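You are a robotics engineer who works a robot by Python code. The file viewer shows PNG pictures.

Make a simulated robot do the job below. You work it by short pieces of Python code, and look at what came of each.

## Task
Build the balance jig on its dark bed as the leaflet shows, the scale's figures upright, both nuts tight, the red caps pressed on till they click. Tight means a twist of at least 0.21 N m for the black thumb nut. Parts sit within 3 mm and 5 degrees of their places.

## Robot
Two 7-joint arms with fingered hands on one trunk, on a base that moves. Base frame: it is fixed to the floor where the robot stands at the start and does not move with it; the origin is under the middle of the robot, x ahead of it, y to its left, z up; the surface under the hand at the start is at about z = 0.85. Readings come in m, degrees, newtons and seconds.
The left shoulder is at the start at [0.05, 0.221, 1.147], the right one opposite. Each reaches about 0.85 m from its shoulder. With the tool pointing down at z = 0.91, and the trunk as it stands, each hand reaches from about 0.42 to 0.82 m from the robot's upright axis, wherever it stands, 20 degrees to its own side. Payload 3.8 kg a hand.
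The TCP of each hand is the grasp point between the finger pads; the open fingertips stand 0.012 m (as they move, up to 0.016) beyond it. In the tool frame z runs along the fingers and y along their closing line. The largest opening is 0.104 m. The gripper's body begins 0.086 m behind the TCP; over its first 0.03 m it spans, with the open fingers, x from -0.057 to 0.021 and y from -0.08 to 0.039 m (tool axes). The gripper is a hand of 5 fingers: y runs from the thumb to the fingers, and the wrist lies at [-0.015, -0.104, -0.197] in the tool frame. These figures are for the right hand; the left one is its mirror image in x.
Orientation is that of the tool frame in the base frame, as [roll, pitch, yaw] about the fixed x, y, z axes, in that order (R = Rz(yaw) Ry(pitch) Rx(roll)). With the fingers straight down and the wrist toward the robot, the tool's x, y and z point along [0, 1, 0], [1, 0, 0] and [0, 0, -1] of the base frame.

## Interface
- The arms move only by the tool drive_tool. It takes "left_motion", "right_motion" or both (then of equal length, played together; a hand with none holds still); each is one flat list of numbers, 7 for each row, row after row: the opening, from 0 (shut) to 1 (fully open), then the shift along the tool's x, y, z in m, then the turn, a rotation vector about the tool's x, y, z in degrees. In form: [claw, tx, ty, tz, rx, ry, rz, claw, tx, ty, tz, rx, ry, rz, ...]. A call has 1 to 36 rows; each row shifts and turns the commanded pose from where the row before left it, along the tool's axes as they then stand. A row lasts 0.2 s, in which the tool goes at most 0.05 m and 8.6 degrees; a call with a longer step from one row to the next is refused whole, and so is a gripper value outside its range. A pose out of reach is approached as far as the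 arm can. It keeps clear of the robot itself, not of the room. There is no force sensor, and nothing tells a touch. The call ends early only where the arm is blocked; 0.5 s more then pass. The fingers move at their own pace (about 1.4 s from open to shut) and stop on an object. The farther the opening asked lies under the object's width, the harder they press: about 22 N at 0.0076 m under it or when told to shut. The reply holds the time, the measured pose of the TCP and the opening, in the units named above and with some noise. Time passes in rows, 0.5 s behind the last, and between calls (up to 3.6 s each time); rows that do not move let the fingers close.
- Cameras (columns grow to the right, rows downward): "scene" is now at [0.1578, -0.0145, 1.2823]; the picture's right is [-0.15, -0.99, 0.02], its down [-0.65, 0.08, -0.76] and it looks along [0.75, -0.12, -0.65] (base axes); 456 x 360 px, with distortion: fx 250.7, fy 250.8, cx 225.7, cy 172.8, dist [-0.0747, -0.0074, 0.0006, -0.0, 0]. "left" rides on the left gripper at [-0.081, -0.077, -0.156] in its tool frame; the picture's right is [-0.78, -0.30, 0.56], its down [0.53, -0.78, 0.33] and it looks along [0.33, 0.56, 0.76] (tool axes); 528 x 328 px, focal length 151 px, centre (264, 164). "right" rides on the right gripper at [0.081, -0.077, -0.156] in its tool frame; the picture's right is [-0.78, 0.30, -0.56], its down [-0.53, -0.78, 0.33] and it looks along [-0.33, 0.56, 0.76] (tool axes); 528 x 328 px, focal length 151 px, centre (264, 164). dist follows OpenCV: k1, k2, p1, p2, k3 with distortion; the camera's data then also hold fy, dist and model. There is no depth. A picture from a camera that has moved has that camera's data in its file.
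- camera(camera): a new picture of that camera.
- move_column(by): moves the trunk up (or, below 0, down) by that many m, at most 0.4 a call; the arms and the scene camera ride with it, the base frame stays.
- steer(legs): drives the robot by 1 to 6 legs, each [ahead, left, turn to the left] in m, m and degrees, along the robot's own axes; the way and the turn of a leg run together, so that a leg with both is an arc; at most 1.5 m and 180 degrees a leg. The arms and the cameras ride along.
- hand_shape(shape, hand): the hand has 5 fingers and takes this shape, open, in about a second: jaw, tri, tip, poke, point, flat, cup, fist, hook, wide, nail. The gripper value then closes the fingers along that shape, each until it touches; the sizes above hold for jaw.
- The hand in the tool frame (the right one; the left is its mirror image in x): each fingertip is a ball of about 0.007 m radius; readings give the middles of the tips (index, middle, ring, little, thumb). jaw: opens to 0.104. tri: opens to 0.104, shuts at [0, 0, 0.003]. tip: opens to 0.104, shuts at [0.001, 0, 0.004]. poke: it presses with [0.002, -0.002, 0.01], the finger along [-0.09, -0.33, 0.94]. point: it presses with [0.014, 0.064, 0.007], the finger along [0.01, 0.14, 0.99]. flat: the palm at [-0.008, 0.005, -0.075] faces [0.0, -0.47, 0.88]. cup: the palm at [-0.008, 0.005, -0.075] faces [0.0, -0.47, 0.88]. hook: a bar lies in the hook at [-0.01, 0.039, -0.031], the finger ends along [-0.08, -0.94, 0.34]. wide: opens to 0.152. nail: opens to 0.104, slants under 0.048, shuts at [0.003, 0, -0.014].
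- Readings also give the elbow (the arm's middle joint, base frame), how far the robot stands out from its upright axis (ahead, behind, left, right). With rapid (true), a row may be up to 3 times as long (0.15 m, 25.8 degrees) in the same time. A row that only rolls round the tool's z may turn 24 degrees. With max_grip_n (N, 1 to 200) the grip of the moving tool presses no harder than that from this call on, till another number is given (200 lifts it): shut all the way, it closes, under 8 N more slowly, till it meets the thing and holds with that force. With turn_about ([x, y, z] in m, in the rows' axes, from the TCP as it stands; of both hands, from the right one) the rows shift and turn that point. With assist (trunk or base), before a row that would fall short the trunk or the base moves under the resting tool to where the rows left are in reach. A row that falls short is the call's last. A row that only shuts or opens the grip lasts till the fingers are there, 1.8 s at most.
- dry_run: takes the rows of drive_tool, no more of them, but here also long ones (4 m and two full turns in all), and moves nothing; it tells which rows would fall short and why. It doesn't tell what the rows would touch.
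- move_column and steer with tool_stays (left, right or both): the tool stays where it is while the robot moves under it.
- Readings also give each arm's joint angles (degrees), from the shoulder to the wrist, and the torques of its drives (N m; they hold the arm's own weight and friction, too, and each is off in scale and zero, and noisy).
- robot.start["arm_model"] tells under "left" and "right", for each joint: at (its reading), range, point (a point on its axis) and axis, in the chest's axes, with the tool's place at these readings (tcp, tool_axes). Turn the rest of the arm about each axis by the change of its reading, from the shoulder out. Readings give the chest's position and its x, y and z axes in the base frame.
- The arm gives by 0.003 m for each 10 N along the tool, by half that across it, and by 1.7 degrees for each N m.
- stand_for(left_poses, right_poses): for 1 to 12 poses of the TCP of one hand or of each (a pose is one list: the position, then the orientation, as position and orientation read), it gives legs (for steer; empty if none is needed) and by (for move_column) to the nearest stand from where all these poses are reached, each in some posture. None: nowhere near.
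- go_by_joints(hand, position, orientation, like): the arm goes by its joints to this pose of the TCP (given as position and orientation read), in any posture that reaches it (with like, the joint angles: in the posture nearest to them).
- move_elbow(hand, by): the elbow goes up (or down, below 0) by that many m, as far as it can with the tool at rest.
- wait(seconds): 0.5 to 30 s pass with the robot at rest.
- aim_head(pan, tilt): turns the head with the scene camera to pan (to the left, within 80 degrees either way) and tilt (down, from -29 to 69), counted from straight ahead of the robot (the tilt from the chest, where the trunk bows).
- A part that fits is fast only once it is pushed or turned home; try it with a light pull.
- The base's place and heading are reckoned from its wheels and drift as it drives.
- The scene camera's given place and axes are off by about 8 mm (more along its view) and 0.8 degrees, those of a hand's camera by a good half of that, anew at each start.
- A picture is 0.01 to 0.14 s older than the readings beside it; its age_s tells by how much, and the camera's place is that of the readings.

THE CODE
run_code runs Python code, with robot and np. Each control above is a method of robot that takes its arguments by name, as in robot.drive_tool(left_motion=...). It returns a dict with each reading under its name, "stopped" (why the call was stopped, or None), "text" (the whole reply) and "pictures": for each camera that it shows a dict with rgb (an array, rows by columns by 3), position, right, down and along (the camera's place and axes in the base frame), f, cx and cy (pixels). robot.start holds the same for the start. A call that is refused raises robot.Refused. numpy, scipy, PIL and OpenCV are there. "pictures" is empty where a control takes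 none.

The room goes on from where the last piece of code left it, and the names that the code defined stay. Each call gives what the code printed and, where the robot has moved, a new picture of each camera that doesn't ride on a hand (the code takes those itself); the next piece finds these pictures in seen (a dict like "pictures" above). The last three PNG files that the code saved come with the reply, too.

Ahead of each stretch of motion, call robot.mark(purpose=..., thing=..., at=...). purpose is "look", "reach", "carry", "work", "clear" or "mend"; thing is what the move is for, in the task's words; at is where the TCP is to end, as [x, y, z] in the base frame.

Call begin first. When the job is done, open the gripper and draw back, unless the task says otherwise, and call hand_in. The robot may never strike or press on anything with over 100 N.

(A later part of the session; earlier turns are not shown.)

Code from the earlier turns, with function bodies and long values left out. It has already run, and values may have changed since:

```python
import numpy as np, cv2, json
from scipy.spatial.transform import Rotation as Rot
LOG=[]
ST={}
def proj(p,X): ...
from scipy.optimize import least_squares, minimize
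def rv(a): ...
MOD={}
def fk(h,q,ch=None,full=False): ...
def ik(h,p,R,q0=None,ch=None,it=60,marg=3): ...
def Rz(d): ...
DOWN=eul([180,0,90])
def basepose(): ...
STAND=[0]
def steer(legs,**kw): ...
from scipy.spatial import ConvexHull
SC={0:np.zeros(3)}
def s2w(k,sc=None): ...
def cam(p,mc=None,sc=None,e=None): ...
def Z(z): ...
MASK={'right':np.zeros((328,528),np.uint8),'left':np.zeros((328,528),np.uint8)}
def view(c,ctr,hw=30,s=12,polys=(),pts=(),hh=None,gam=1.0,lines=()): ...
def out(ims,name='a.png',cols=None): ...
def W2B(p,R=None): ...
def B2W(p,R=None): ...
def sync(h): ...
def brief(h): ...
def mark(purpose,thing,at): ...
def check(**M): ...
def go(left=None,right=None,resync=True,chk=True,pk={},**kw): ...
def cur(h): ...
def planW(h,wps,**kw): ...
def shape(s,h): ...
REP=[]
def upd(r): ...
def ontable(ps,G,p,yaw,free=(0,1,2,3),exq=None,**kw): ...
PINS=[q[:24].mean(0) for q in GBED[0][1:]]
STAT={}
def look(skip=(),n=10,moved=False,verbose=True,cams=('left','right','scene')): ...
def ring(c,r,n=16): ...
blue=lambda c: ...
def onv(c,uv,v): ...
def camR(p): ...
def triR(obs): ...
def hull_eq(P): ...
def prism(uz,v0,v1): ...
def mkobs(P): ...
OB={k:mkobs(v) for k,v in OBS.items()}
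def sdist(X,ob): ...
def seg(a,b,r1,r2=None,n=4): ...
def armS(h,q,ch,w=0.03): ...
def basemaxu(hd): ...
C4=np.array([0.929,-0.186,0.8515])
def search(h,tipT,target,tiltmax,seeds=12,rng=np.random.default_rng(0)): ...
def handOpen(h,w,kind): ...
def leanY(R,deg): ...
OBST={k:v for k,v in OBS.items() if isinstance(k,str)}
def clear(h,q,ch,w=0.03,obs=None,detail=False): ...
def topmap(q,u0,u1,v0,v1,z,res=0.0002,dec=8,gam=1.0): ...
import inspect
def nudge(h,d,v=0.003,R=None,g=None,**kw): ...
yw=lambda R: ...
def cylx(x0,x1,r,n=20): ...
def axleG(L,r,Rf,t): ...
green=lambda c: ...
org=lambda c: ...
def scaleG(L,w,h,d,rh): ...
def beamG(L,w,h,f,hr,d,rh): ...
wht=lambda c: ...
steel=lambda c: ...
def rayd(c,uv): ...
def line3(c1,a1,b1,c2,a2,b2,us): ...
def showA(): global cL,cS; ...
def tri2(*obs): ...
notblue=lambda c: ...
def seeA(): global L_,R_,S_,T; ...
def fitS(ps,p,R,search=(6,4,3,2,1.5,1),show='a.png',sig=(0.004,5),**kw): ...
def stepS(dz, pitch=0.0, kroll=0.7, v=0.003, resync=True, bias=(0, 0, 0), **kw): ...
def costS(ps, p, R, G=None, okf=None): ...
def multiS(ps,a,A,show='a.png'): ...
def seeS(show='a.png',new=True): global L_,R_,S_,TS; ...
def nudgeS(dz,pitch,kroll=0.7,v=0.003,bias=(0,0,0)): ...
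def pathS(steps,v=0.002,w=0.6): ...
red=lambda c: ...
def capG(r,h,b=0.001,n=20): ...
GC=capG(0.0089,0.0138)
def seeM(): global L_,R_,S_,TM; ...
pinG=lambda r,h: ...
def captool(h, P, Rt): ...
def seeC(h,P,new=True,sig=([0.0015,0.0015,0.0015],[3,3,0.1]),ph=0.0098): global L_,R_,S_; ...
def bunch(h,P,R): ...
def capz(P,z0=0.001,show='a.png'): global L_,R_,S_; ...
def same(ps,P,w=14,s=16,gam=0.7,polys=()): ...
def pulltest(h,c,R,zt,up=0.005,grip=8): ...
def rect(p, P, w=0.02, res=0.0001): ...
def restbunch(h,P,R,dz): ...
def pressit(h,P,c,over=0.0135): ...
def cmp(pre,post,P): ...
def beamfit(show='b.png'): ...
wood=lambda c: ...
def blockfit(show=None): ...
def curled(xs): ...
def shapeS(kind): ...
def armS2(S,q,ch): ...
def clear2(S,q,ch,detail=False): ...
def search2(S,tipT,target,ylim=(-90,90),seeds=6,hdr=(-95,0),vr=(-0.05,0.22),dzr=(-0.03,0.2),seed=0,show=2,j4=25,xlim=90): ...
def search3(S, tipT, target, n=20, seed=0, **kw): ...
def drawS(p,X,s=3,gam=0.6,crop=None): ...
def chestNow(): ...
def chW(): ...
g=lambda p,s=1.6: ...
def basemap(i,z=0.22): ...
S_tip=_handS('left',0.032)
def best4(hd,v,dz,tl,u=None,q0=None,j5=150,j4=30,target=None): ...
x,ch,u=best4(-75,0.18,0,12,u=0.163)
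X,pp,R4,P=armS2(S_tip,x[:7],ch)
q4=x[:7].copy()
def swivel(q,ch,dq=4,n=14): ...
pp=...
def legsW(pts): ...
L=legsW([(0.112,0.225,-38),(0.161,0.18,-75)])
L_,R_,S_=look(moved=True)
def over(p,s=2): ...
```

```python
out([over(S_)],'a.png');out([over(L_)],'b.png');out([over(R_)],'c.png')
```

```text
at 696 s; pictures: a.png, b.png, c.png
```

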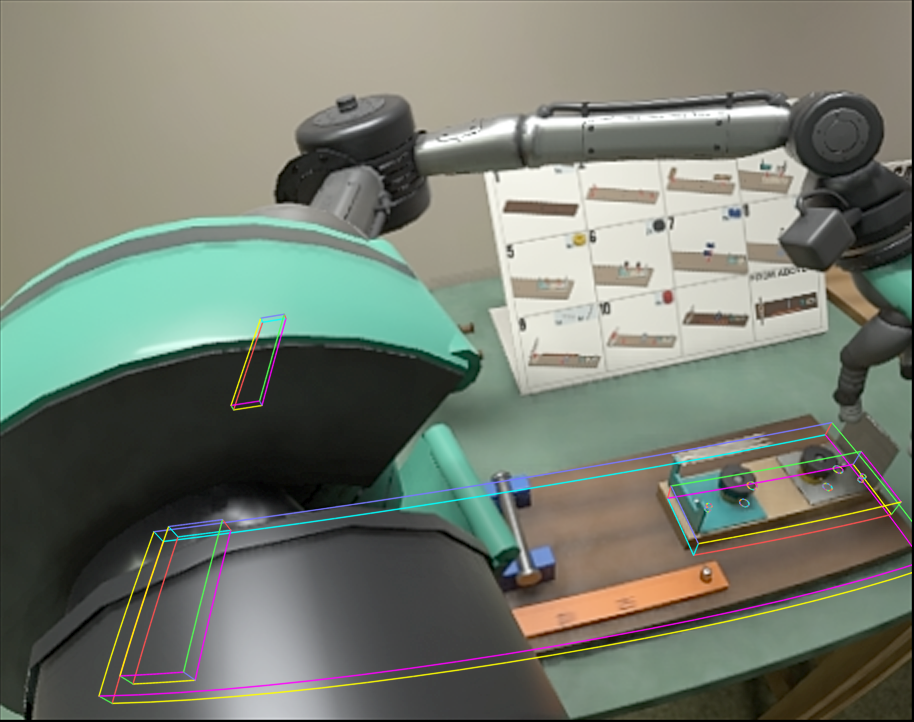

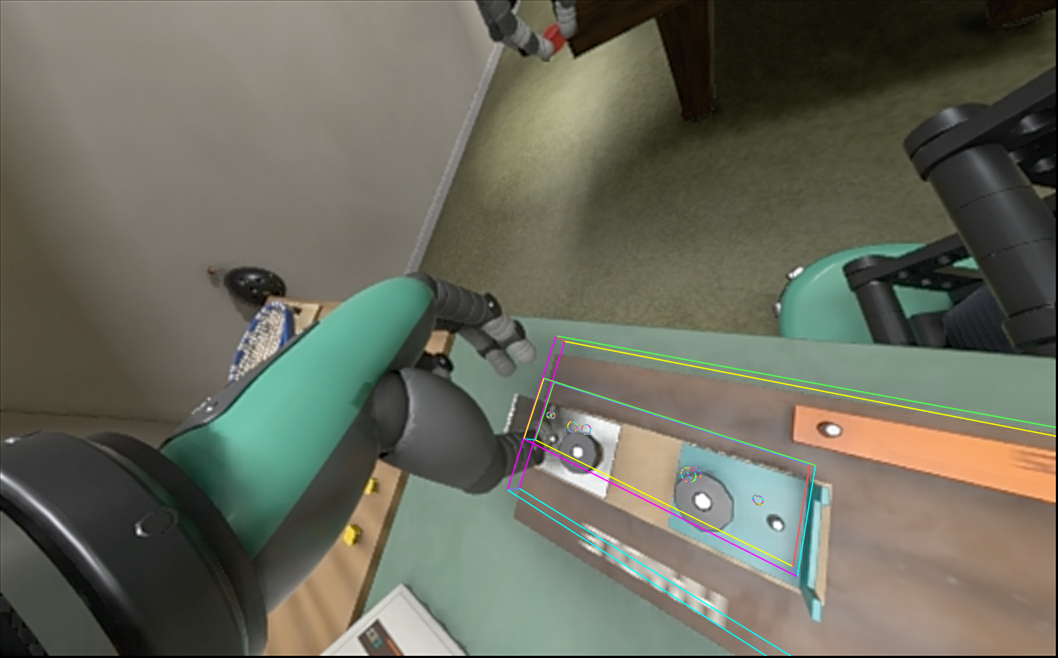

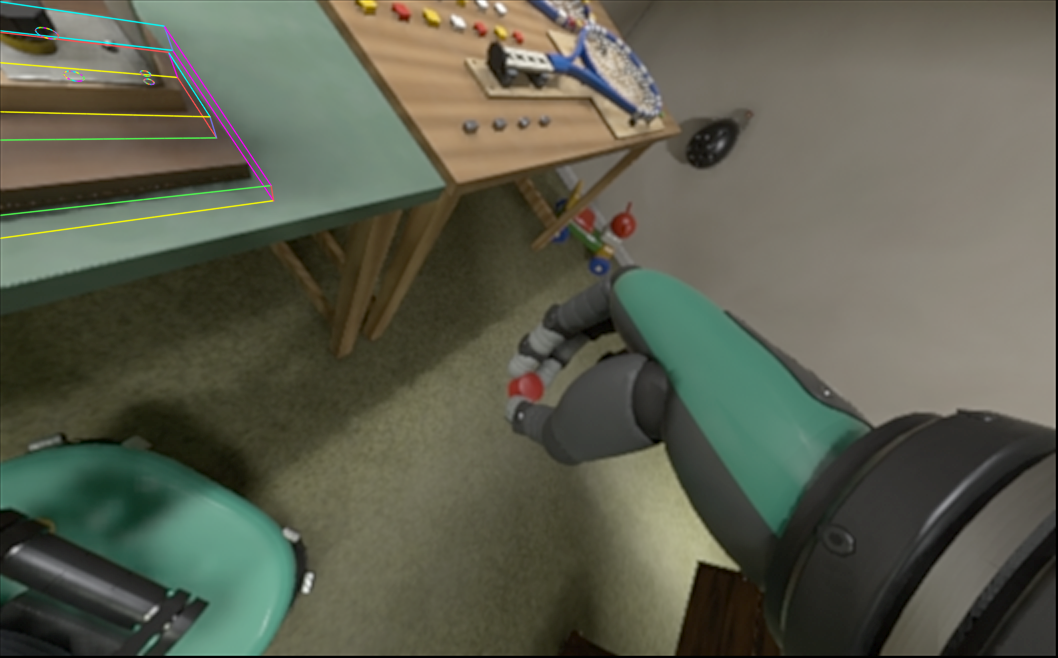

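```python
k=STAND[0];bedc=lambda a,b:np.array([0.4738,0.0941,0.873])+Rz(0.34)@[a*0.0795,b*0.35875,0]
obs=[(S_,PINS[1],(353.0,286.3)),(L_,PINS[1],(414.2,213.7)),(S_,bedc(1,-1),(405.7,207.3)),(R_,bedc(-1,-1),(124.2,82.2)),(L_,bedc(1,-1),(256.7,256.7)),(S_,np.array([0.683,0.024,0.853]),(261.5,196.7))]
for p in(L_,R_,S_): p['e']=np.zeros(6)
def f(x):
    sc=dict(SC);sc[k]=x;return np.concatenate([proj(cam(p,None,sc),P[None])[0]-uv for p,P,uv in obs])
r=least_squares(f,SC[k],x_scale=0.01);print(r.x,r.fun.round(1));SC[k]=r.x.copy()
MASK0=dict(MASK)
m=np.zeros((360,456),np.uint8);cv2.fillPoly(m,[np.array([(0,0),(200,0),(215,120),(245,170),(245,200),(265,265),(265,320),(295,360),(0,360)])],255);MASK['scene']=m
L_,R_,S_=look(moved=True);brief('left');print(chW(),SC[k])
out([over(S_)],'a.png');out([over(L_)],'b.png')
```

```text
[-0.0066 -0.0167 -0.0316] [-0.4 -1.6  0.8 -0.8  0.1 -1.1  0.5  0.2 -1.1 -0.5 -0.6  1. ]
stand 174 base [0.1654 0.1863]
  left pts 0 edges 216 med 0.23 tcp off [-1.2 -0.2  0.2]
  right pts 0 edges 94 med 0.08 tcp off [-0.4  0.1 -0.2]
  scene pts 0 edges 289 med 0.14
left W [ 0.4446 -0.206   0.9899] yaw/tilt [  -0.3    0.2 -140.1] w 0.036 | err mm [ 2.1  0.9 -0.1] deg [0.2 0.1 0.1] q [102  71 -89 116 107 -59 -22]
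(array([0.1666, 0.1756, 1.158 ]), array([[ 0.2591,  0.9652,  0.035 ],
       [-0.9565,  0.2615, -0.1293],
       [-0.134 , -0.    ,  0.991 ]])) [-0.0044 -0.0177 -0.0407]
at 696 s; pictures: a.png, b.png
```

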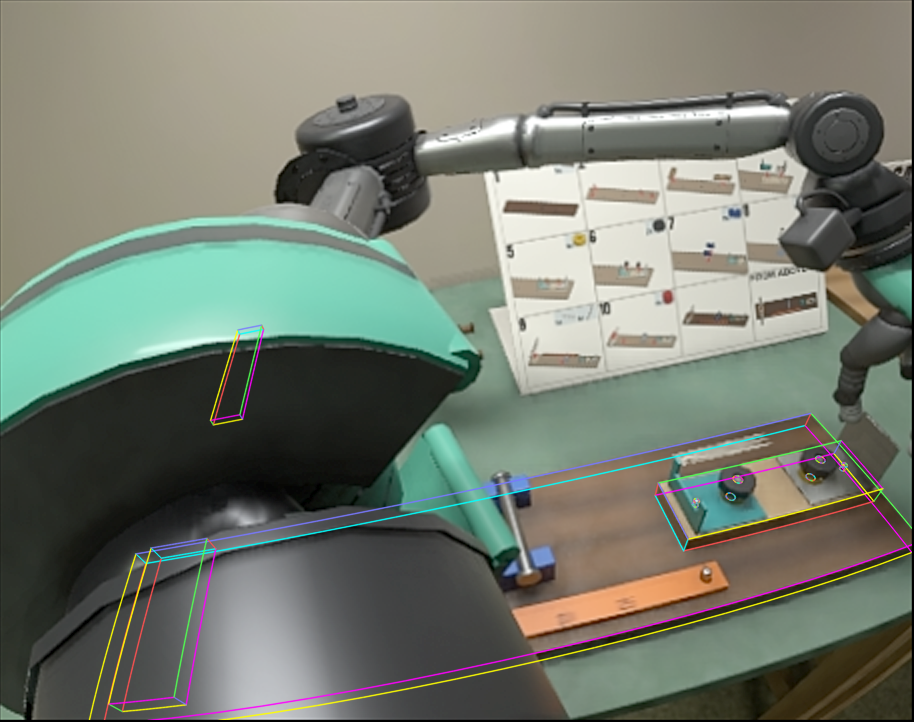

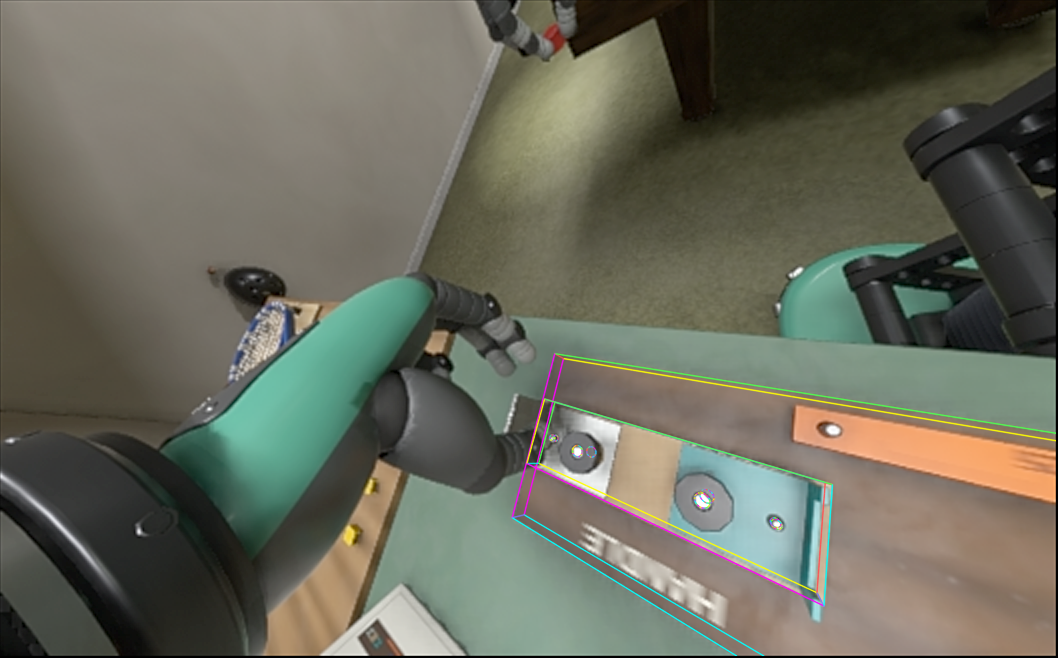

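```python
ch=chW();p0,R0=cur('left')
def slerp(R0,R1,t): return rv(Rot.from_matrix(R1@R0.T).as_rotvec()*t)@R0
P4=np.array([0.929,-0.186,0.8642])-R4@[0,0,0.003];print(P4)
wp1=[([0.60,-0.02,0.985],slerp(R0,R4,0.3),0.32),([0.74,0.11,0.96],slerp(R0,R4,0.7),0.32),([0.87,0.11,0.92],R4,0.32),([0.92,0.02,0.897],R4,0.32)]
wp2=[([0.926,-0.10,0.89],R4,0.32),(P4+Z(0.02),R4,0.32),(P4,R4,0.32)]
sync('left');pl1=planW('left',wp1+wp2,v=0.03,blend=0.025);q=ST['left_joint angles']
for k_,(p_,R__,g_) in enumerate(pl1):
    pw,Rw=B2W(p_,R__);q,e=ik('left',pw,Rw,q,ch,marg=5)
    if k_%2==0 or k_>len(pl1)-6: print(k_,pw.round(3),q.round(),round(e*1e3,1),clear2(S_tip,q,ch,True))
print(check(left=pl1))
```

```text
[ 0.9278 -0.1846  0.8666]
0 [ 0.456 -0.193  0.989] [102.  74. -89. 119. 107. -59. -23.] 0.0 {'panel': (145, 86), 'wedge': (203, 79), 'plate': (242, 10), 'wall': (234, 86), 'table': (138, 0)}
2 [ 0.491 -0.151  0.988] [102.  87. -89. 126. 107. -59. -28.] 0.0 {'panel': (180, 79), 'wedge': (210, 68), 'plate': (214, 10), 'wall': (233, 86), 'table': (137, 0)}
4 [ 0.529 -0.106  0.987] [102. 100. -89. 131. 110. -60. -36.] 0.0 {'panel': (178, 68), 'wedge': (183, 68), 'plate': (186, 10), 'wall': (248, 86), 'table': (136, 0)}
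6 [ 0.566 -0.062  0.986] [103. 113. -89. 134. 113. -62. -47.] 0.0 {'panel': (147, 10), 'wedge': (153, 10), 'plate': (163, 10), 'wall': (278, 86), 'table': (135, 0)}
8 [ 0.604 -0.018  0.984] [105. 125. -90. 134. 116. -64. -58.] 0.0 {'panel': (114, 10), 'wedge': (133, 10), 'plate': (143, 10), 'wall': (252, 68), 'table': (133, 0)}
10 [0.646 0.022 0.977] [107. 136. -92. 132. 118. -66. -71.] 0.0 {'panel': (78, 10), 'wedge': (120, 39), 'plate': (126, 10), 'wall': (223, 68), 'table': (127, 0)}
12 [0.688 0.061 0.969] [ 96. 142. -90. 126. 129. -60. -88.] 2.0 {'panel': (66, 39), 'wedge': (116, 39), 'plate': (117, 0), 'wall': (196, 68), 'table': (118, 10)}
14 [0.731 0.1   0.961] [  71.  142.  -88.  116.  156.  -50. -117.] 17.6 {'panel': (44, 0), 'wedge': (120, 42), 'plate': (111, 0), 'wall': (163, 68), 'table': (104, 10)}
16 [0.785 0.11  0.946] [  78.  141.  -95.  109.  159.  -51. -126.] 0.0 {'panel': (58, 2), 'wedge': (138, 2), 'plate': (112, 0), 'wall': (141, 68), 'table': (92, 10)}
18 [0.841 0.11  0.929] [  87.  135. -101.   97.  159.  -52. -131.] 0.0 {'panel': (76, 6), 'wedge': (138, 2), 'plate': (98, 0), 'wall': (101, 68), 'table': (73, 10)}
20 [0.886 0.084 0.913] [  94.  126. -105.   86.  159.  -52. -132.] 0.0 {'panel': (85, 55), 'wedge': (114, 2), 'plate': (71, 0), 'wall': (65, 70), 'table': (56, 10)}
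22 [0.913 0.034 0.9  ] [  98.  116. -109.   78.  159.  -50. -131.] 0.0 {'panel': (79, 45), 'wedge': (73, 2), 'plate': (51, 0), 'wall': (37, 68), 'table': (44, 10)}
24 [ 0.923 -0.022  0.894] [ 103.  108. -113.   73.  159.  -46. -129.] 0.0 {'panel': (84, 45), 'wedge': (36, 6), 'plate': (50, 0), 'wall': (26, 68), 'table': (38, 10)}
26 [ 0.926 -0.08   0.891] [ 113.   99. -123.   69.  159.  -43. -127.] 0.0 {'panel': (70, 70), 'wedge': (23, 9), 'plate': (48, 0), 'wall': (22, 68), 'table': (34, 10)}
27 [ 0.927 -0.109  0.889] [ 130.   95. -141.   66.  159.  -41. -125.] 0.1 {'panel': (59, 70), 'wedge': (24, 9), 'plate': (48, 0), 'wall': (21, 68), 'table': (33, 10)}
28 [ 0.928 -0.139  0.888] [ 130.   92. -142.   67.  159.  -37. -123.] 11.1 {'panel': (40, 73), 'wedge': (19, 9), 'plate': (48, 0), 'wall': (29, 68), 'table': (37, 10)}
29 [ 0.929 -0.168  0.887] [ 129.   88. -142.   68.  159.  -33. -119.] 22.5 {'panel': (13, 74), 'wedge': (14, 9), 'plate': (48, 0), 'wall': (36, 10), 'table': (42, 10)}
30 [ 0.929 -0.184  0.878] [  63.   80.  -73.   54.  159.  -40. -124.] 0.0 {'panel': (14, 75), 'wedge': (18, 63), 'plate': (40, 0), 'wall': (18, 68), 'table': (21, 10)}
31 [ 0.929 -0.184  0.866] [  60.   78.  -70.   53.  159.  -40. -125.] 0.0 {'panel': (17, 75), 'wedge': (18, 63), 'plate': (32, 2), 'wall': (19, 68), 'table': (10, 10)}
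left hand would fall short: row 29, 30, 31, 32 (row 29: joint 3, 5 at its end (1 is at the shoulder); short by 0.014 m and 0.0 degrees; another posture of the arm reaches the last pose; with assist the robot looks for a place from which the rows are in reach)
left fingertips at the last pose, as now bent (base frame): [[0.812, -0.485, 0.862], [0.822, -0.494, 0.872], [0.841, -0.45, 0.923], [0.847, -0.452, 0.934], [0.854, -0.459, 0.858]]
False
at 696 s; pictures: scene
```

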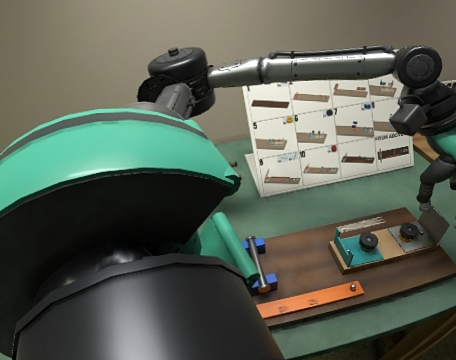

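```python
m=MOD['left'];LO,HI=m['rng'][:,0],m['rng'][:,1]
def ikel(p,R,q0,ez,ch,it=60):
    # pose plus elbow height
    def f(q):
        pp,RR,pts,axs=fk('left',q,ch,True);return np.r_[(pp-p)*10,Rot.from_matrix(RR@R.T).as_rotvec()*3,(pts[3][2]-ez)*3,(q-q0)*1e-5]
    r=least_squares(f,np.array(q0,float),x_scale=30,max_nfev=it);return r.x,np.abs(r.fun[:7]).max()
for ez in (1.02,1.06):
    q=q4.copy();print('elbow z',ez)
    for k_,(p_,R__,g_) in list(enumerate(pl1))[::-1]:
        pw,Rw=B2W(p_,R__);q,e=ikel(pw,Rw,q,ez,ch)
        if k_%2==1 or k_==0: print(k_,pw.round(3),q.round(),round(e,3),'OUT' if((q<LO)|(q>HI)).any() else '',{k:v[0] for k,v in clear2(S_tip,q,ch,True).items()},fk('left',q,ch,True)[2][3].round(2))
```

```text
elbow z 1.02
31 [ 0.929 -0.184  0.866] [  27.   58.    6.   53.  102.  -56. -107.] 0.0  {'panel': 17, 'wedge': 18, 'plate': 32, 'wall': 12, 'table': 10} [0.65 0.19 1.02]
29 [ 0.929 -0.168  0.887] [  21.   59.   13.   58.  100.  -58. -104.] 0.0  {'panel': 25, 'wedge': 24, 'plate': 46, 'wall': 11, 'table': 30} [0.65 0.2  1.02]
27 [ 0.927 -0.109  0.889] [   1.   61.   29.   66.  105.  -59. -105.] 0.0  {'panel': 54, 'wedge': 24, 'plate': 48, 'wall': 13, 'table': 33} [0.65 0.25 1.02]
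25 [ 0.925 -0.051  0.893] [ -16.   58.   44.   71.  109.  -62. -107.] 0.0  {'panel': 83, 'wedge': 28, 'plate': 49, 'wall': 16, 'table': 36} [0.63 0.3  1.02]
23 [0.921 0.007 0.896] [ -27.   54.   56.   75.  111.  -66. -110.] 0.0  {'panel': 82, 'wedge': 54, 'plate': 50, 'wall': 21, 'table': 40} [0.61 0.33 1.02]
21 [0.9   0.059 0.907] [ -37.   48.   66.   82.  113.  -69. -110.] 0.0  {'panel': 79, 'wedge': 92, 'plate': 56, 'wall': 42, 'table': 50} [0.59 0.37 1.02]
19 [0.868 0.105 0.92 ] [ -44.   40.   74.   90.  115.  -73. -109.] 0.0  {'panel': 90, 'wedge': 133, 'plate': 88, 'wall': 72, 'table': 64} [0.55 0.4  1.02]
17 [0.813 0.11  0.938] [ -47.   35.   79.  103.  112.  -77. -100.] 0.0  {'panel': 65, 'wedge': 138, 'plate': 105, 'wall': 111, 'table': 83} [0.53 0.42 1.02]
15 [0.758 0.11  0.955] [-49.  31.  82. 114. 111. -82. -92.] 0.0  {'panel': 58, 'wedge': 139, 'plate': 119, 'wall': 150, 'table': 95} [0.51 0.43 1.02]
13 [0.71  0.081 0.965] [-48.  32.  81. 123. 109. -83. -81.] 0.0  {'panel': 60, 'wedge': 125, 'plate': 117, 'wall': 181, 'table': 95} [0.52 0.43 1.02]
11 [0.667 0.042 0.973] [-46.  37.  77. 129. 106. -84. -69.] 0.0  {'panel': 69, 'wedge': 116, 'plate': 124, 'wall': 208, 'table': 95} [0.54 0.41 1.02]
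9 [0.625 0.002 0.981] [-40.  45.  71. 133. 103. -85. -57.] 0.0  {'panel': 94, 'wedge': 128, 'plate': 132, 'wall': 236, 'table': 95} [0.57 0.38 1.02]
7 [ 0.585 -0.039  0.985] [-30.  53.  59. 134. 100. -86. -45.] 0.0  {'panel': 131, 'wedge': 142, 'plate': 152, 'wall': 266, 'table': 96} [0.61 0.34 1.02]
5 [ 0.547 -0.084  0.986] [-12.  59.  39. 133.  95. -85. -35.] 0.0  {'panel': 163, 'wedge': 168, 'plate': 174, 'wall': 274, 'table': 96} [0.64 0.29 1.02]
3 [ 0.51  -0.129  0.988] [ 13.  61.  12. 129.  91. -86. -27.] 0.0  {'panel': 156, 'wedge': 196, 'plate': 187, 'wall': 258, 'table': 96} [0.65 0.22 1.02]
1 [ 0.473 -0.173  0.989] [ 36.  57. -11. 123.  87. -87. -22.] 0.0  {'panel': 115, 'wedge': 179, 'plate': 142, 'wall': 257, 'table': 96} [0.65 0.16 1.02]
0 [ 0.456 -0.193  0.989] [ 43.  53. -19. 119.  85. -87. -20.] 0.0  {'panel': 99, 'wedge': 163, 'plate': 128, 'wall': 262, 'table': 96} [0.64 0.13 1.02]
elbow z 1.06
31 [ 0.929 -0.184  0.866] [  30.   69.  -18.   53.  127.  -47. -113.] 0.0  {'panel': 21, 'wedge': 18, 'plate': 32, 'wall': 14, 'table': 10} [0.67 0.2  1.06]
29 [ 0.929 -0.168  0.887] [  19.   70.   -4.   58.  121.  -49. -108.] 0.0  {'panel': 28, 'wedge': 24, 'plate': 46, 'wall': 13, 'table': 30} [0.67 0.22 1.06]
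27 [ 0.927 -0.109  0.889] [ -10.   70.   24.   66.  123.  -51. -110.] 0.0  {'panel': 55, 'wedge': 24, 'plate': 48, 'wall': 15, 'table': 33} [0.66 0.27 1.06]
25 [ 0.925 -0.051  0.893] [ -31.   66.   44.   71.  125.  -54. -112.] 0.0  {'panel': 83, 'wedge': 28, 'plate': 49, 'wall': 18, 'table': 36} [0.64 0.31 1.06]
23 [0.921 0.007 0.896] [ -42.   60.   57.   75.  126.  -58. -115.] 0.0  {'panel': 82, 'wedge': 54, 'plate': 50, 'wall': 22, 'table': 40} [0.62 0.35 1.06]
21 [0.9   0.059 0.907] [ -51.   52.   67.   82.  126.  -62. -115.] 0.0  {'panel': 79, 'wedge': 92, 'plate': 56, 'wall': 44, 'table': 50} [0.59 0.38 1.06]
19 [0.868 0.105 0.92 ] [ -56.   43.   74.   90.  126.  -66. -114.] 0.0  {'panel': 90, 'wedge': 133, 'plate': 88, 'wall': 74, 'table': 64} [0.56 0.42 1.06]
17 [0.813 0.11  0.938] [ -58.   37.   79.  103.  121.  -69. -104.] 0.0  {'panel': 65, 'wedge': 138, 'plate': 105, 'wall': 112, 'table': 83} [0.53 0.44 1.06]
15 [0.758 0.11  0.955] [-60.  32.  83. 114. 118. -74. -95.] 0.0  {'panel': 58, 'wedge': 139, 'plate': 119, 'wall': 151, 'table': 102} [0.51 0.45 1.06]
13 [0.71  0.081 0.965] [-59.  33.  83. 123. 115. -76. -84.] 0.0  {'panel': 60, 'wedge': 125, 'plate': 117, 'wall': 182, 'table': 114} [0.52 0.44 1.06]
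11 [0.667 0.042 0.973] [-57.  39.  81. 129. 111. -76. -72.] 0.0  {'panel': 69, 'wedge': 116, 'plate': 124, 'wall': 209, 'table': 122} [0.54 0.43 1.06]
9 [0.625 0.002 0.981] [-53.  47.  77. 133. 108. -77. -59.] 0.0  {'panel': 94, 'wedge': 128, 'plate': 132, 'wall': 237, 'table': 130} [0.58 0.4  1.06]
7 [ 0.585 -0.039  0.985] [-44.  57.  68. 134. 104. -77. -47.] 0.0  {'panel': 131, 'wedge': 142, 'plate': 152, 'wall': 266, 'table': 134} [0.62 0.36 1.06]
5 [ 0.547 -0.084  0.986] [-26.  66.  48. 133. 100. -77. -37.] 0.0  {'panel': 163, 'wedge': 168, 'plate': 174, 'wall': 266, 'table': 134} [0.65 0.3  1.06]
3 [ 0.51  -0.129  0.988] [  8.  70.  14. 129.  96. -77. -28.] 0.0  {'panel': 164, 'wedge': 197, 'plate': 200, 'wall': 246, 'table': 134} [0.67 0.24 1.06]
1 [ 0.473 -0.173  0.989] [ 41.  66. -20. 123.  93. -78. -22.] 0.0  {'panel': 127, 'wedge': 186, 'plate': 178, 'wall': 242, 'table': 134} [0.67 0.17 1.06]
0 [ 0.456 -0.193  0.989] [ 51.  62. -30. 119.  91. -79. -20.] 0.0  {'panel': 109, 'wedge': 175, 'plate': 163, 'wall': 245, 'table': 135} [0.66 0.14 1.06]
at 696 s; pictures: none, as the robot has not moved
```

```python
def sim(q,pl,every=3,sub=2):
    o=[]
    for k_,(p_,R__,g_) in enumerate(pl):
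        pw,Rw=B2W(p_,R__);q,e=ik('left',pw,Rw,q,ch,marg=3);o.append(q)
        if every and(k_%every==0 or k_==len(pl)-1): print(k_,pw.round(3),q.round(),round(e*1e3,1),min(v[0] for k,v in clear2(S_tip,q,ch,True).items() if k!='table'),fk('left',q,ch,True)[2][3].round(2))
    return o
for ez in (1.08,1.04):
    q=np.array(ST['left_joint angles'])
    for z_ in np.linspace(1.16,ez,6): q,e=ikel(p0,R0,q,z_,ch)
    print('start',ez,q.round());sim(q,pl1)
```

```text
start 1.08 [ 61.  63. -42. 117.  94. -75. -19.]
0 [ 0.456 -0.193  0.989] [ 59.  67. -40. 119.  95. -73. -20.] 0.0 117 [0.67 0.15 1.09]
3 [ 0.51  -0.129  0.988] [ 47.  96. -36. 129. 112. -55. -34.] 0.1 192 [0.67 0.26 1.18]
6 [ 0.566 -0.062  0.986] [ 57. 121. -54. 134. 133. -45. -60.] 0.0 147 [0.62 0.35 1.25]
9 [0.625 0.002 0.981] [ 69. 135. -71. 133. 140. -47. -82.] 0.0 94 [0.57 0.41 1.25]
12 [0.688 0.061 0.969] [  78.  143.  -85.  126.  143.  -51. -100.] 0.0 67 [0.53 0.44 1.23]
15 [0.758 0.11  0.955] [  73.  144.  -92.  114.  161.  -51. -125.] 0.9 58 [0.53 0.44 1.24]
18 [0.841 0.11  0.929] [  85.  134. -100.   97.  161.  -52. -132.] 0.0 76 [0.56 0.43 1.19]
21 [0.9   0.059 0.907] [  94.  121. -106.   82.  161.  -50. -133.] 0.0 51 [0.61 0.39 1.15]
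24 [ 0.923 -0.022  0.894] [ 100.  107. -112.   73.  161.  -46. -130.] 0.0 26 [0.65 0.33 1.14]
27 [ 0.927 -0.109  0.889] [ 124.   95. -135.   66.  161.  -41. -126.] 0.2 21 [0.67 0.27 1.13]
30 [ 0.929 -0.184  0.878] [  68.   80.  -79.   54.  161.  -40. -125.] 0.0 13 [0.68 0.2  1.12]
31 [ 0.929 -0.184  0.866] [  63.   78.  -74.   53.  161.  -40. -126.] 0.0 16 [0.68 0.2  1.11]
start 1.04 [ 51.  55. -28. 117.  88. -83. -19.]
0 [ 0.456 -0.193  0.989] [ 47.  59. -26. 119.  89. -82. -20.] 0.0 105 [0.66 0.14 1.05]
3 [ 0.51  -0.129  0.988] [  1.  77.  18. 129. 100. -70. -29.] 0.0 172 [0.67 0.25 1.09]
6 [ 0.566 -0.062  0.986] [-14.  52.  45. 134.  94. -91. -40.] 0.0 147 [0.62 0.3  0.99]
9 [0.625 0.002 0.981] [ -20.   38.   62.  133.   95. -100.  -55.] 0.0 94 [0.56 0.33 0.96]
12 [0.688 0.061 0.969] [ -21.   29.   75.  127.   95. -104.  -71.] 0.0 67 [0.52 0.35 0.94]
15 [0.758 0.11  0.955] [ -21.   27.   82.  114.   94. -104.  -87.] 0.0 58 [0.52 0.35 0.93]
18 [0.841 0.11  0.929] [ -16.   32.   80.   97.   90.  -97. -100.] 0.0 76 [0.54 0.33 0.94]
21 [0.9   0.059 0.907] [  -9.   40.   70.   82.   87.  -88. -106.] 0.0 41 [0.58 0.3  0.95]
24 [ 0.923 -0.022  0.894] [   1.   45.   55.   73.   85.  -80. -106.] 0.0 17 [0.61 0.26 0.96]
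27 [ 0.927 -0.109  0.889] [  15.   49.   38.   66.   83.  -72. -104.] 0.0 13 [0.62 0.21 0.98]
30 [ 0.929 -0.184  0.878] [  31.   48.   23.   54.   80.  -66. -106.] 0.0 6 [0.63 0.16 0.99]
31 [ 0.929 -0.184  0.866] [  31.   48.   23.   53.   80.  -66. -107.] 0.0 7 [0.63 0.16 0.99]
at 696 s; pictures: none, as the robot has not moved
```

```python
for zc in (0.93,0.945):
    wp1=[([0.60,-0.02,0.985],slerp(R0,R4,0.3),0.32),([0.74,0.11,0.97],slerp(R0,R4,0.65),0.32),([0.87,0.11,zc+0.005],R4,0.32),([0.918,0.02,zc],R4,0.32)]
    wp2=[([0.924,-0.125,zc],R4,0.32),([0.926,-0.16,0.905],R4,0.32),(P4+Z(0.02),R4,0.32),(P4,R4,0.32)]
    sync('left');pl1=planW('left',wp1+wp2,v=0.025,blend=0.02);print('zc',zc,len(pl1),check(left=pl1))
    q=np.array(ST['left_joint angles'])
    for k_,(p_,R__,g_) in enumerate(pl1):
        pw,Rw=B2W(p_,R__);q,e=ik('left',pw,Rw,q,ch,marg=3)
        if k_>len(pl1)-13 or k_%5==0: print(k_,pw.round(3),q.round(),round(e*1e3,1),{k:v[0] for k,v in clear2(S_tip,q,ch,True).items()},fk('left',q,ch,True)[2][3].round(2))
```

```text
zc 0.93 38 True
0 [ 0.454 -0.195  0.989] [102.  74. -89. 119. 107. -59. -23.] 0.0 {'panel': 143, 'wedge': 202, 'plate': 243, 'wall': 234, 'table': 138} [0.68 0.16 1.16]
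5 [ 0.532 -0.103  0.987] [102. 101. -89. 132. 110. -60. -37.] 0.0 {'panel': 176, 'wedge': 182, 'plate': 184, 'wall': 250, 'table': 136} [0.66 0.3  1.15]
10 [ 0.612 -0.01   0.984] [105. 127. -90. 134. 117. -65. -61.] 0.0 {'panel': 107, 'wedge': 131, 'plate': 139, 'wall': 246, 'table': 133} [0.59 0.41 1.13]
15 [0.702 0.074 0.974] [110. 143. -93. 124. 121. -71. -84.] 0.0 {'panel': 63, 'wedge': 123, 'plate': 123, 'wall': 184, 'table': 123} [0.53 0.45 1.1 ]
20 [0.81  0.11  0.951] [  95.  140.  -97.  103.  143.  -58. -115.] 0.0 {'panel': 62, 'wedge': 138, 'plate': 116, 'wall': 116, 'table': 97} [0.54 0.45 1.16]
25 [0.901 0.054 0.932] [ 105.  123. -105.   83.  146.  -54. -122.] 0.0 {'panel': 67, 'wedge': 91, 'plate': 80, 'wall': 45, 'table': 75} [0.61 0.39 1.13]
26 [0.912 0.033 0.931] [ 106.  119. -106.   80.  147.  -53. -121.] 0.0 {'panel': 64, 'wedge': 77, 'plate': 80, 'wall': 34, 'table': 74} [0.62 0.37 1.13]
27 [0.919 0.009 0.93 ] [ 107.  115. -107.   77.  148.  -52. -121.] 0.0 {'panel': 63, 'wedge': 61, 'plate': 81, 'wall': 27, 'table': 73} [0.63 0.36 1.13]
28 [ 0.921 -0.016  0.93 ] [ 107.  111. -108.   77.  148.  -49. -120.] 0.0 {'panel': 64, 'wedge': 46, 'plate': 82, 'wall': 25, 'table': 73} [0.64 0.34 1.13]
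29 [ 0.922 -0.04   0.93 ] [ 107.  108. -109.   75.  148.  -47. -119.] 0.0 {'panel': 64, 'wedge': 39, 'plate': 82, 'wall': 24, 'table': 73} [0.65 0.33 1.13]
30 [ 0.923 -0.065  0.93 ] [ 107.  104. -110.   74.  149.  -46. -118.] 0.0 {'panel': 59, 'wedge': 34, 'plate': 82, 'wall': 22, 'table': 73} [0.66 0.31 1.14]
31 [ 0.924 -0.089  0.93 ] [ 108.  100. -112.   72.  150.  -44. -117.] 0.0 {'panel': 45, 'wedge': 33, 'plate': 82, 'wall': 21, 'table': 73} [0.67 0.29 1.14]
32 [ 0.925 -0.114  0.929] [ 108.   96. -113.   69.  152.  -42. -117.] 0.0 {'panel': 35, 'wedge': 34, 'plate': 82, 'wall': 20, 'table': 73} [0.67 0.28 1.14]
33 [ 0.926 -0.137  0.921] [ 107.   92. -116.   66.  157.  -41. -120.] 0.0 {'panel': 36, 'wedge': 32, 'plate': 75, 'wall': 20, 'table': 64} [0.68 0.25 1.14]
34 [ 0.927 -0.157  0.907] [  81.   87.  -93.   62.  161.  -40. -122.] 0.1 {'panel': 25, 'wedge': 29, 'plate': 62, 'wall': 20, 'table': 50} [0.68 0.23 1.14]
35 [ 0.928 -0.177  0.892] [  73.   83.  -84.   57.  161.  -40. -123.] 0.1 {'panel': 15, 'wedge': 26, 'plate': 50, 'wall': 19, 'table': 35} [0.68 0.21 1.13]
36 [ 0.929 -0.184  0.876] [  66.   80.  -78.   54.  161.  -40. -125.] 0.0 {'panel': 14, 'wedge': 18, 'plate': 39, 'wall': 19, 'table': 20} [0.68 0.2  1.12]
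37 [ 0.929 -0.184  0.866] [  63.   78.  -74.   53.  161.  -40. -126.] 0.0 {'panel': 17, 'wedge': 18, 'plate': 32, 'wall': 19, 'table': 10} [0.68 0.2  1.11]
zc 0.945 38 True
0 [ 0.455 -0.195  0.989] [102.  74. -89. 119. 107. -59. -23.] 0.0 {'panel': 143, 'wedge': 202, 'plate': 243, 'wall': 234, 'table': 138} [0.68 0.16 1.16]
5 [ 0.532 -0.102  0.987] [102. 101. -89. 132. 110. -60. -37.] 0.0 {'panel': 176, 'wedge': 181, 'plate': 184, 'wall': 251, 'table': 136} [0.66 0.3  1.15]
10 [ 0.613 -0.009  0.983] [105. 128. -90. 134. 117. -65. -61.] 0.0 {'panel': 106, 'wedge': 131, 'plate': 139, 'wall': 245, 'table': 133} [0.59 0.41 1.13]
15 [0.704 0.075 0.974] [110. 143. -93. 123. 121. -71. -85.] 0.0 {'panel': 63, 'wedge': 124, 'plate': 123, 'wall': 182, 'table': 123} [0.53 0.45 1.1 ]
20 [0.815 0.11  0.958] [  94.  139.  -96.  103.  145.  -58. -116.] 0.0 {'panel': 62, 'wedge': 138, 'plate': 122, 'wall': 113, 'table': 104} [0.54 0.45 1.16]
25 [0.904 0.048 0.946] [ 102.  122. -102.   83.  147.  -54. -120.] 0.0 {'panel': 60, 'wedge': 88, 'plate': 95, 'wall': 42, 'table': 90} [0.61 0.39 1.14]
26 [0.915 0.026 0.945] [ 103.  117. -103.   80.  148.  -53. -120.] 0.0 {'panel': 57, 'wedge': 75, 'plate': 95, 'wall': 31, 'table': 89} [0.62 0.37 1.14]
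27 [0.92  0.002 0.945] [ 103.  114. -103.   78.  148.  -51. -119.] 0.0 {'panel': 55, 'wedge': 60, 'plate': 96, 'wall': 25, 'table': 88} [0.64 0.36 1.14]
28 [ 0.921 -0.023  0.945] [ 103.  110. -104.   77.  148.  -49. -118.] 0.0 {'panel': 56, 'wedge': 47, 'plate': 96, 'wall': 24, 'table': 88} [0.64 0.34 1.14]
29 [ 0.922 -0.048  0.945] [ 103.  107. -104.   76.  148.  -47. -117.] 0.0 {'panel': 57, 'wedge': 42, 'plate': 96, 'wall': 22, 'table': 88} [0.65 0.33 1.14]
30 [ 0.923 -0.073  0.945] [ 103.  103. -105.   74.  149.  -46. -116.] 0.0 {'panel': 50, 'wedge': 37, 'plate': 97, 'wall': 21, 'table': 88} [0.66 0.31 1.14]
31 [ 0.924 -0.097  0.945] [ 103.  100. -106.   72.  149.  -44. -115.] 0.0 {'panel': 37, 'wedge': 38, 'plate': 97, 'wall': 20, 'table': 88} [0.67 0.29 1.14]
32 [ 0.925 -0.122  0.942] [ 103.   95. -107.   69.  151.  -43. -115.] 0.0 {'panel': 29, 'wedge': 38, 'plate': 94, 'wall': 19, 'table': 85} [0.67 0.27 1.14]
33 [ 0.926 -0.141  0.926] [ 102.   91. -110.   66.  156.  -41. -119.] 0.0 {'panel': 32, 'wedge': 34, 'plate': 80, 'wall': 19, 'table': 70} [0.68 0.25 1.14]
34 [ 0.927 -0.158  0.908] [  84.   87.  -95.   62.  161.  -40. -122.] 0.1 {'panel': 25, 'wedge': 29, 'plate': 63, 'wall': 20, 'table': 51} [0.68 0.23 1.14]
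35 [ 0.928 -0.177  0.892] [  73.   83.  -85.   57.  161.  -40. -123.] 0.1 {'panel': 15, 'wedge': 26, 'plate': 50, 'wall': 19, 'table': 36} [0.68 0.21 1.13]
36 [ 0.929 -0.184  0.876] [  66.   80.  -78.   54.  161.  -40. -125.] 0.0 {'panel': 14, 'wedge': 18, 'plate': 39, 'wall': 19, 'table': 20} [0.68 0.2  1.12]
37 [ 0.929 -0.184  0.866] [  63.   78.  -74.   53.  161.  -40. -126.] 0.0 {'panel': 17, 'wedge': 18, 'plate': 32, 'wall': 19, 'table': 10} [0.68 0.2  1.11]
at 696 s; pictures: scene
```

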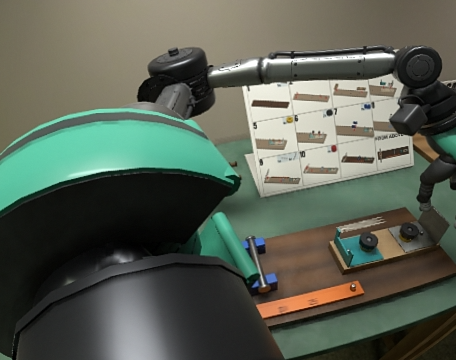

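```python
shape('tip','left')
wp1=[([0.60,-0.025,0.985],slerp(R0,R4,0.3),0.4),([0.745,0.095,0.975],slerp(R0,R4,0.65),0.32),([0.85,0.10,0.945],R4,0.32),([0.905,0.05,0.936],R4,0.32)]
go(left=wp1,pk=dict(v=0.028,blend=0.025))
L_,R_,S_=look(verbose=True,skip=('sb',));ch=chW()
def state():
    q=ST['left_joint angles'];X,pp,RR,P=armS2(S_tip,q,chW());print('fk-cur',((pp-cur('left')[0])*1e3).round(1),'el',P[3].round(3),clear2(S_tip,q,chW(),True));brief('left');return X
X=state()
def edges4(): return [np.array([o[1][i]+(o[2][i]-o[1][i])*t for t in np.linspace(0,1,30)]) for o in (OB['wedge'],OB['panel'],OB['plate']) for i in range(len(o[1])) if abs(o[1][i][1]-o[2][i][1])<1e-3 and o[1][i][1]>-0.1]+[np.c_[np.full(30,0.967),np.linspace(-0.4,0.2,30),np.full(30,0.8515)],np.c_[np.full(30,0.867),np.linspace(-0.318,-0.057,30),np.full(30,0.853)],np.c_[np.full(30,0.876),np.linspace(-0.4,0.027,30),np.full(30,0.8555)],ring(C4,0.009,17)]
def show4(p,s=3,ctr=None,hw=None,hh=None):
    c=cam(p);H,W=p['rgb'].shape[:2];ln=[]
    for X_ in edges4():
        d=X_-c['position'];z=d@c['along'];X_=X_[(z>0.02)&(np.linalg.norm(d,axis=1)/np.maximum(z,1e-3)<(1.5 if p['cam']=='scene' else 3))]
        if len(X_)>1: ln.append(X_)
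    return view(c,ctr or(W//2,H//2),hw or W//2,s,hh=hh or H//2,lines=ln,gam=0.6)
out([show4(L_)],'a.png')
```

```text
left W [0.905  0.0507 0.9365] yaw/tilt [   8.5  -44.9 -113.9] w 0.0354 | err mm [0.  0.7 0.5] deg [ 0.   0.1 -0.1] q [ 128  126 -109   81  126  -63 -111]
stand 175 base [0.1657 0.1862]
  left pts 0 edges 17 med 0.29 tcp off [-0.5 -0.4  0.6]
  right pts 0 edges 101 med 0.11 tcp off [-0.5  0.1 -0.3]
  scene pts 0 edges 296 med 0.13
fk-cur [ 1.   0.4 -0. ] el [0.603 0.379 1.069] {'panel': (67, 45), 'wedge': (91, 2), 'plate': (86, 0), 'wall': (35, 68), 'table': (80, 10)}
left W [0.9061 0.0506 0.9369] yaw/tilt [   8.5  -45.1 -113.9] w 0.0354 | err mm [0.  0.7 0.5] deg [ 0.   0.1 -0.1] q [ 128  126 -109   81  126  -63 -111]
at 702 s; pictures: scene, a.png
```

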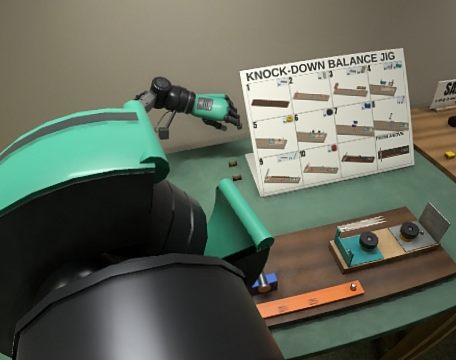

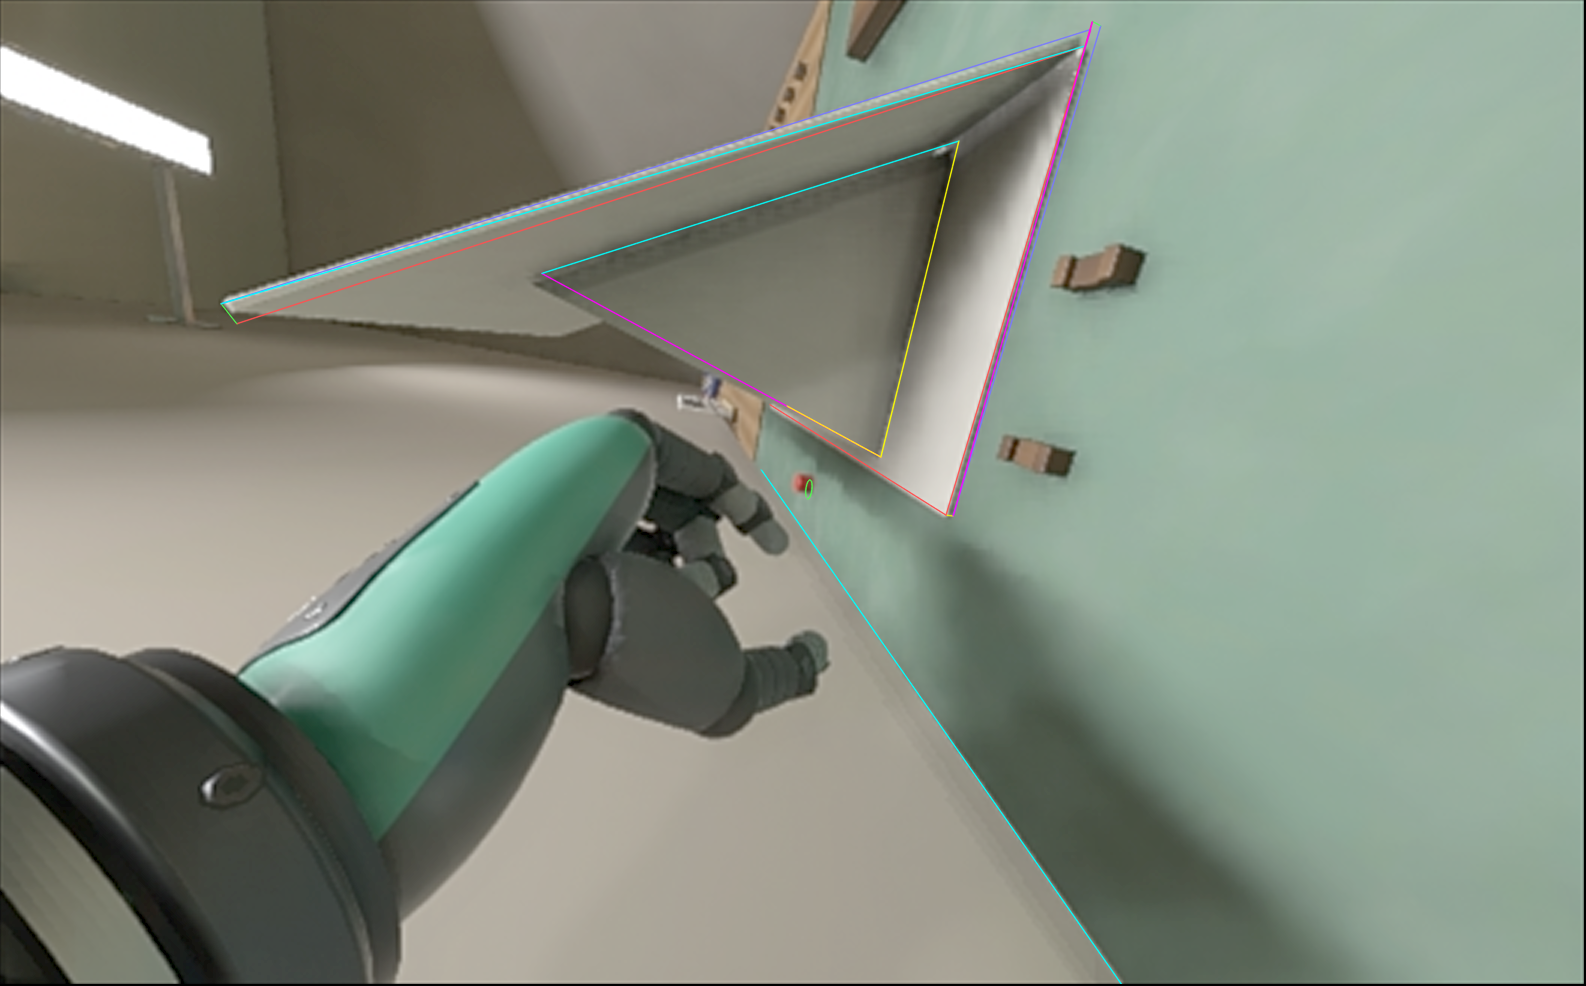

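```python
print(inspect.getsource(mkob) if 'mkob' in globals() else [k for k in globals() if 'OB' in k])
c4,_=ontable([L_],GC,C4+[-0.003,0,0],0,ok=red,search=(3,2,1.5),free=(0,1),sharp=0.5,hw=14,s=16,exq=[])
olds=[LOG[i] for i in(156,340,349,352)]
c4b,_=ontable([L_]+olds,GC,c4,0,ok=red,search=(3,2,1.5),free=(0,1),sharp=0.5,hw=12,s=10,exq=[],shift=0.5,show='b.png')
def mkOB(V):
    V=np.array(V,float);Hh=ConvexHull(V);E=set()
    for s_ in Hh.simplices:
        for a_,b_ in((0,1),(1,2),(0,2)): E.add(tuple(sorted((s_[a_],s_[b_]))))
    E=np.array(sorted(E));return Hh.equations,V[E[:,0]],V[E[:,1]]
V=np.array(OBST['wedge'],float);V[4:,0]+=0.005;V[4:,2]+=0.004;V[2:4,0]+=0.001;OB['wedge']=mkOB(V)
for zc in (0.936,):
    wp2=[([0.92,0.0,zc],R4,0.32),([0.924,-0.125,zc],R4,0.32),([0.926,-0.16,0.905],R4,0.32),(P4+Z(0.02),R4,0.32),(P4,R4,0.32)]
    sync('left');pl2=planW('left',wp2,v=0.012,blend=0.015);print(len(pl2),check(left=pl2));sim(np.array(ST['left_joint angles']),pl2,every=2)
```

```text
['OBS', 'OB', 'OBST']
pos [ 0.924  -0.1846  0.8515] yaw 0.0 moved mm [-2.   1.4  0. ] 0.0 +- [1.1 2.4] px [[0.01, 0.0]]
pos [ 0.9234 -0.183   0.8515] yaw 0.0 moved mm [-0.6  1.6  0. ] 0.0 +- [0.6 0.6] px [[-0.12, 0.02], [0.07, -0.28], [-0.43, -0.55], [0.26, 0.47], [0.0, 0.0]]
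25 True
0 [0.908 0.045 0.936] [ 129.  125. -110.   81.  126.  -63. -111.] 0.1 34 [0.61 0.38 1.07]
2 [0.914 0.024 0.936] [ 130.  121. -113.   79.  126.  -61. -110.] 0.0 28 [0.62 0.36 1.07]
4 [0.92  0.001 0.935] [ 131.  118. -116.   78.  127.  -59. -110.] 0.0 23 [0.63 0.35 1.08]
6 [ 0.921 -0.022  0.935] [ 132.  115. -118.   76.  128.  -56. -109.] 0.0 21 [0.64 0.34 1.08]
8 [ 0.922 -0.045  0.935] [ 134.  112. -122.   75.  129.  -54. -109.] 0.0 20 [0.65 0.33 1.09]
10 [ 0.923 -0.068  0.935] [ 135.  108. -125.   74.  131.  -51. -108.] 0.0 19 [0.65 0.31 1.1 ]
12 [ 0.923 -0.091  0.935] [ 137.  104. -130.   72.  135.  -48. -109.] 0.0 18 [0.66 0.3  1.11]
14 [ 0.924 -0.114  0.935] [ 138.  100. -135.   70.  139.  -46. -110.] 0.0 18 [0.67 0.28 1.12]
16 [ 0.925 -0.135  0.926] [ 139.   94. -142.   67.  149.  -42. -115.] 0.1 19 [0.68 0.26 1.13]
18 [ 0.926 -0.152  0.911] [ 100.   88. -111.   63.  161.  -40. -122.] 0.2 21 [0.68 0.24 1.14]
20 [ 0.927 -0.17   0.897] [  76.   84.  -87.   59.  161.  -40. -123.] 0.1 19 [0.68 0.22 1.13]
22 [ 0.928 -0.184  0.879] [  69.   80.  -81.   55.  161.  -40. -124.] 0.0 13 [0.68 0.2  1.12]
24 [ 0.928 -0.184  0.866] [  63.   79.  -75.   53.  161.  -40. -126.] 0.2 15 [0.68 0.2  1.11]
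at 702 s; pictures: scene, a.png, b.png
```

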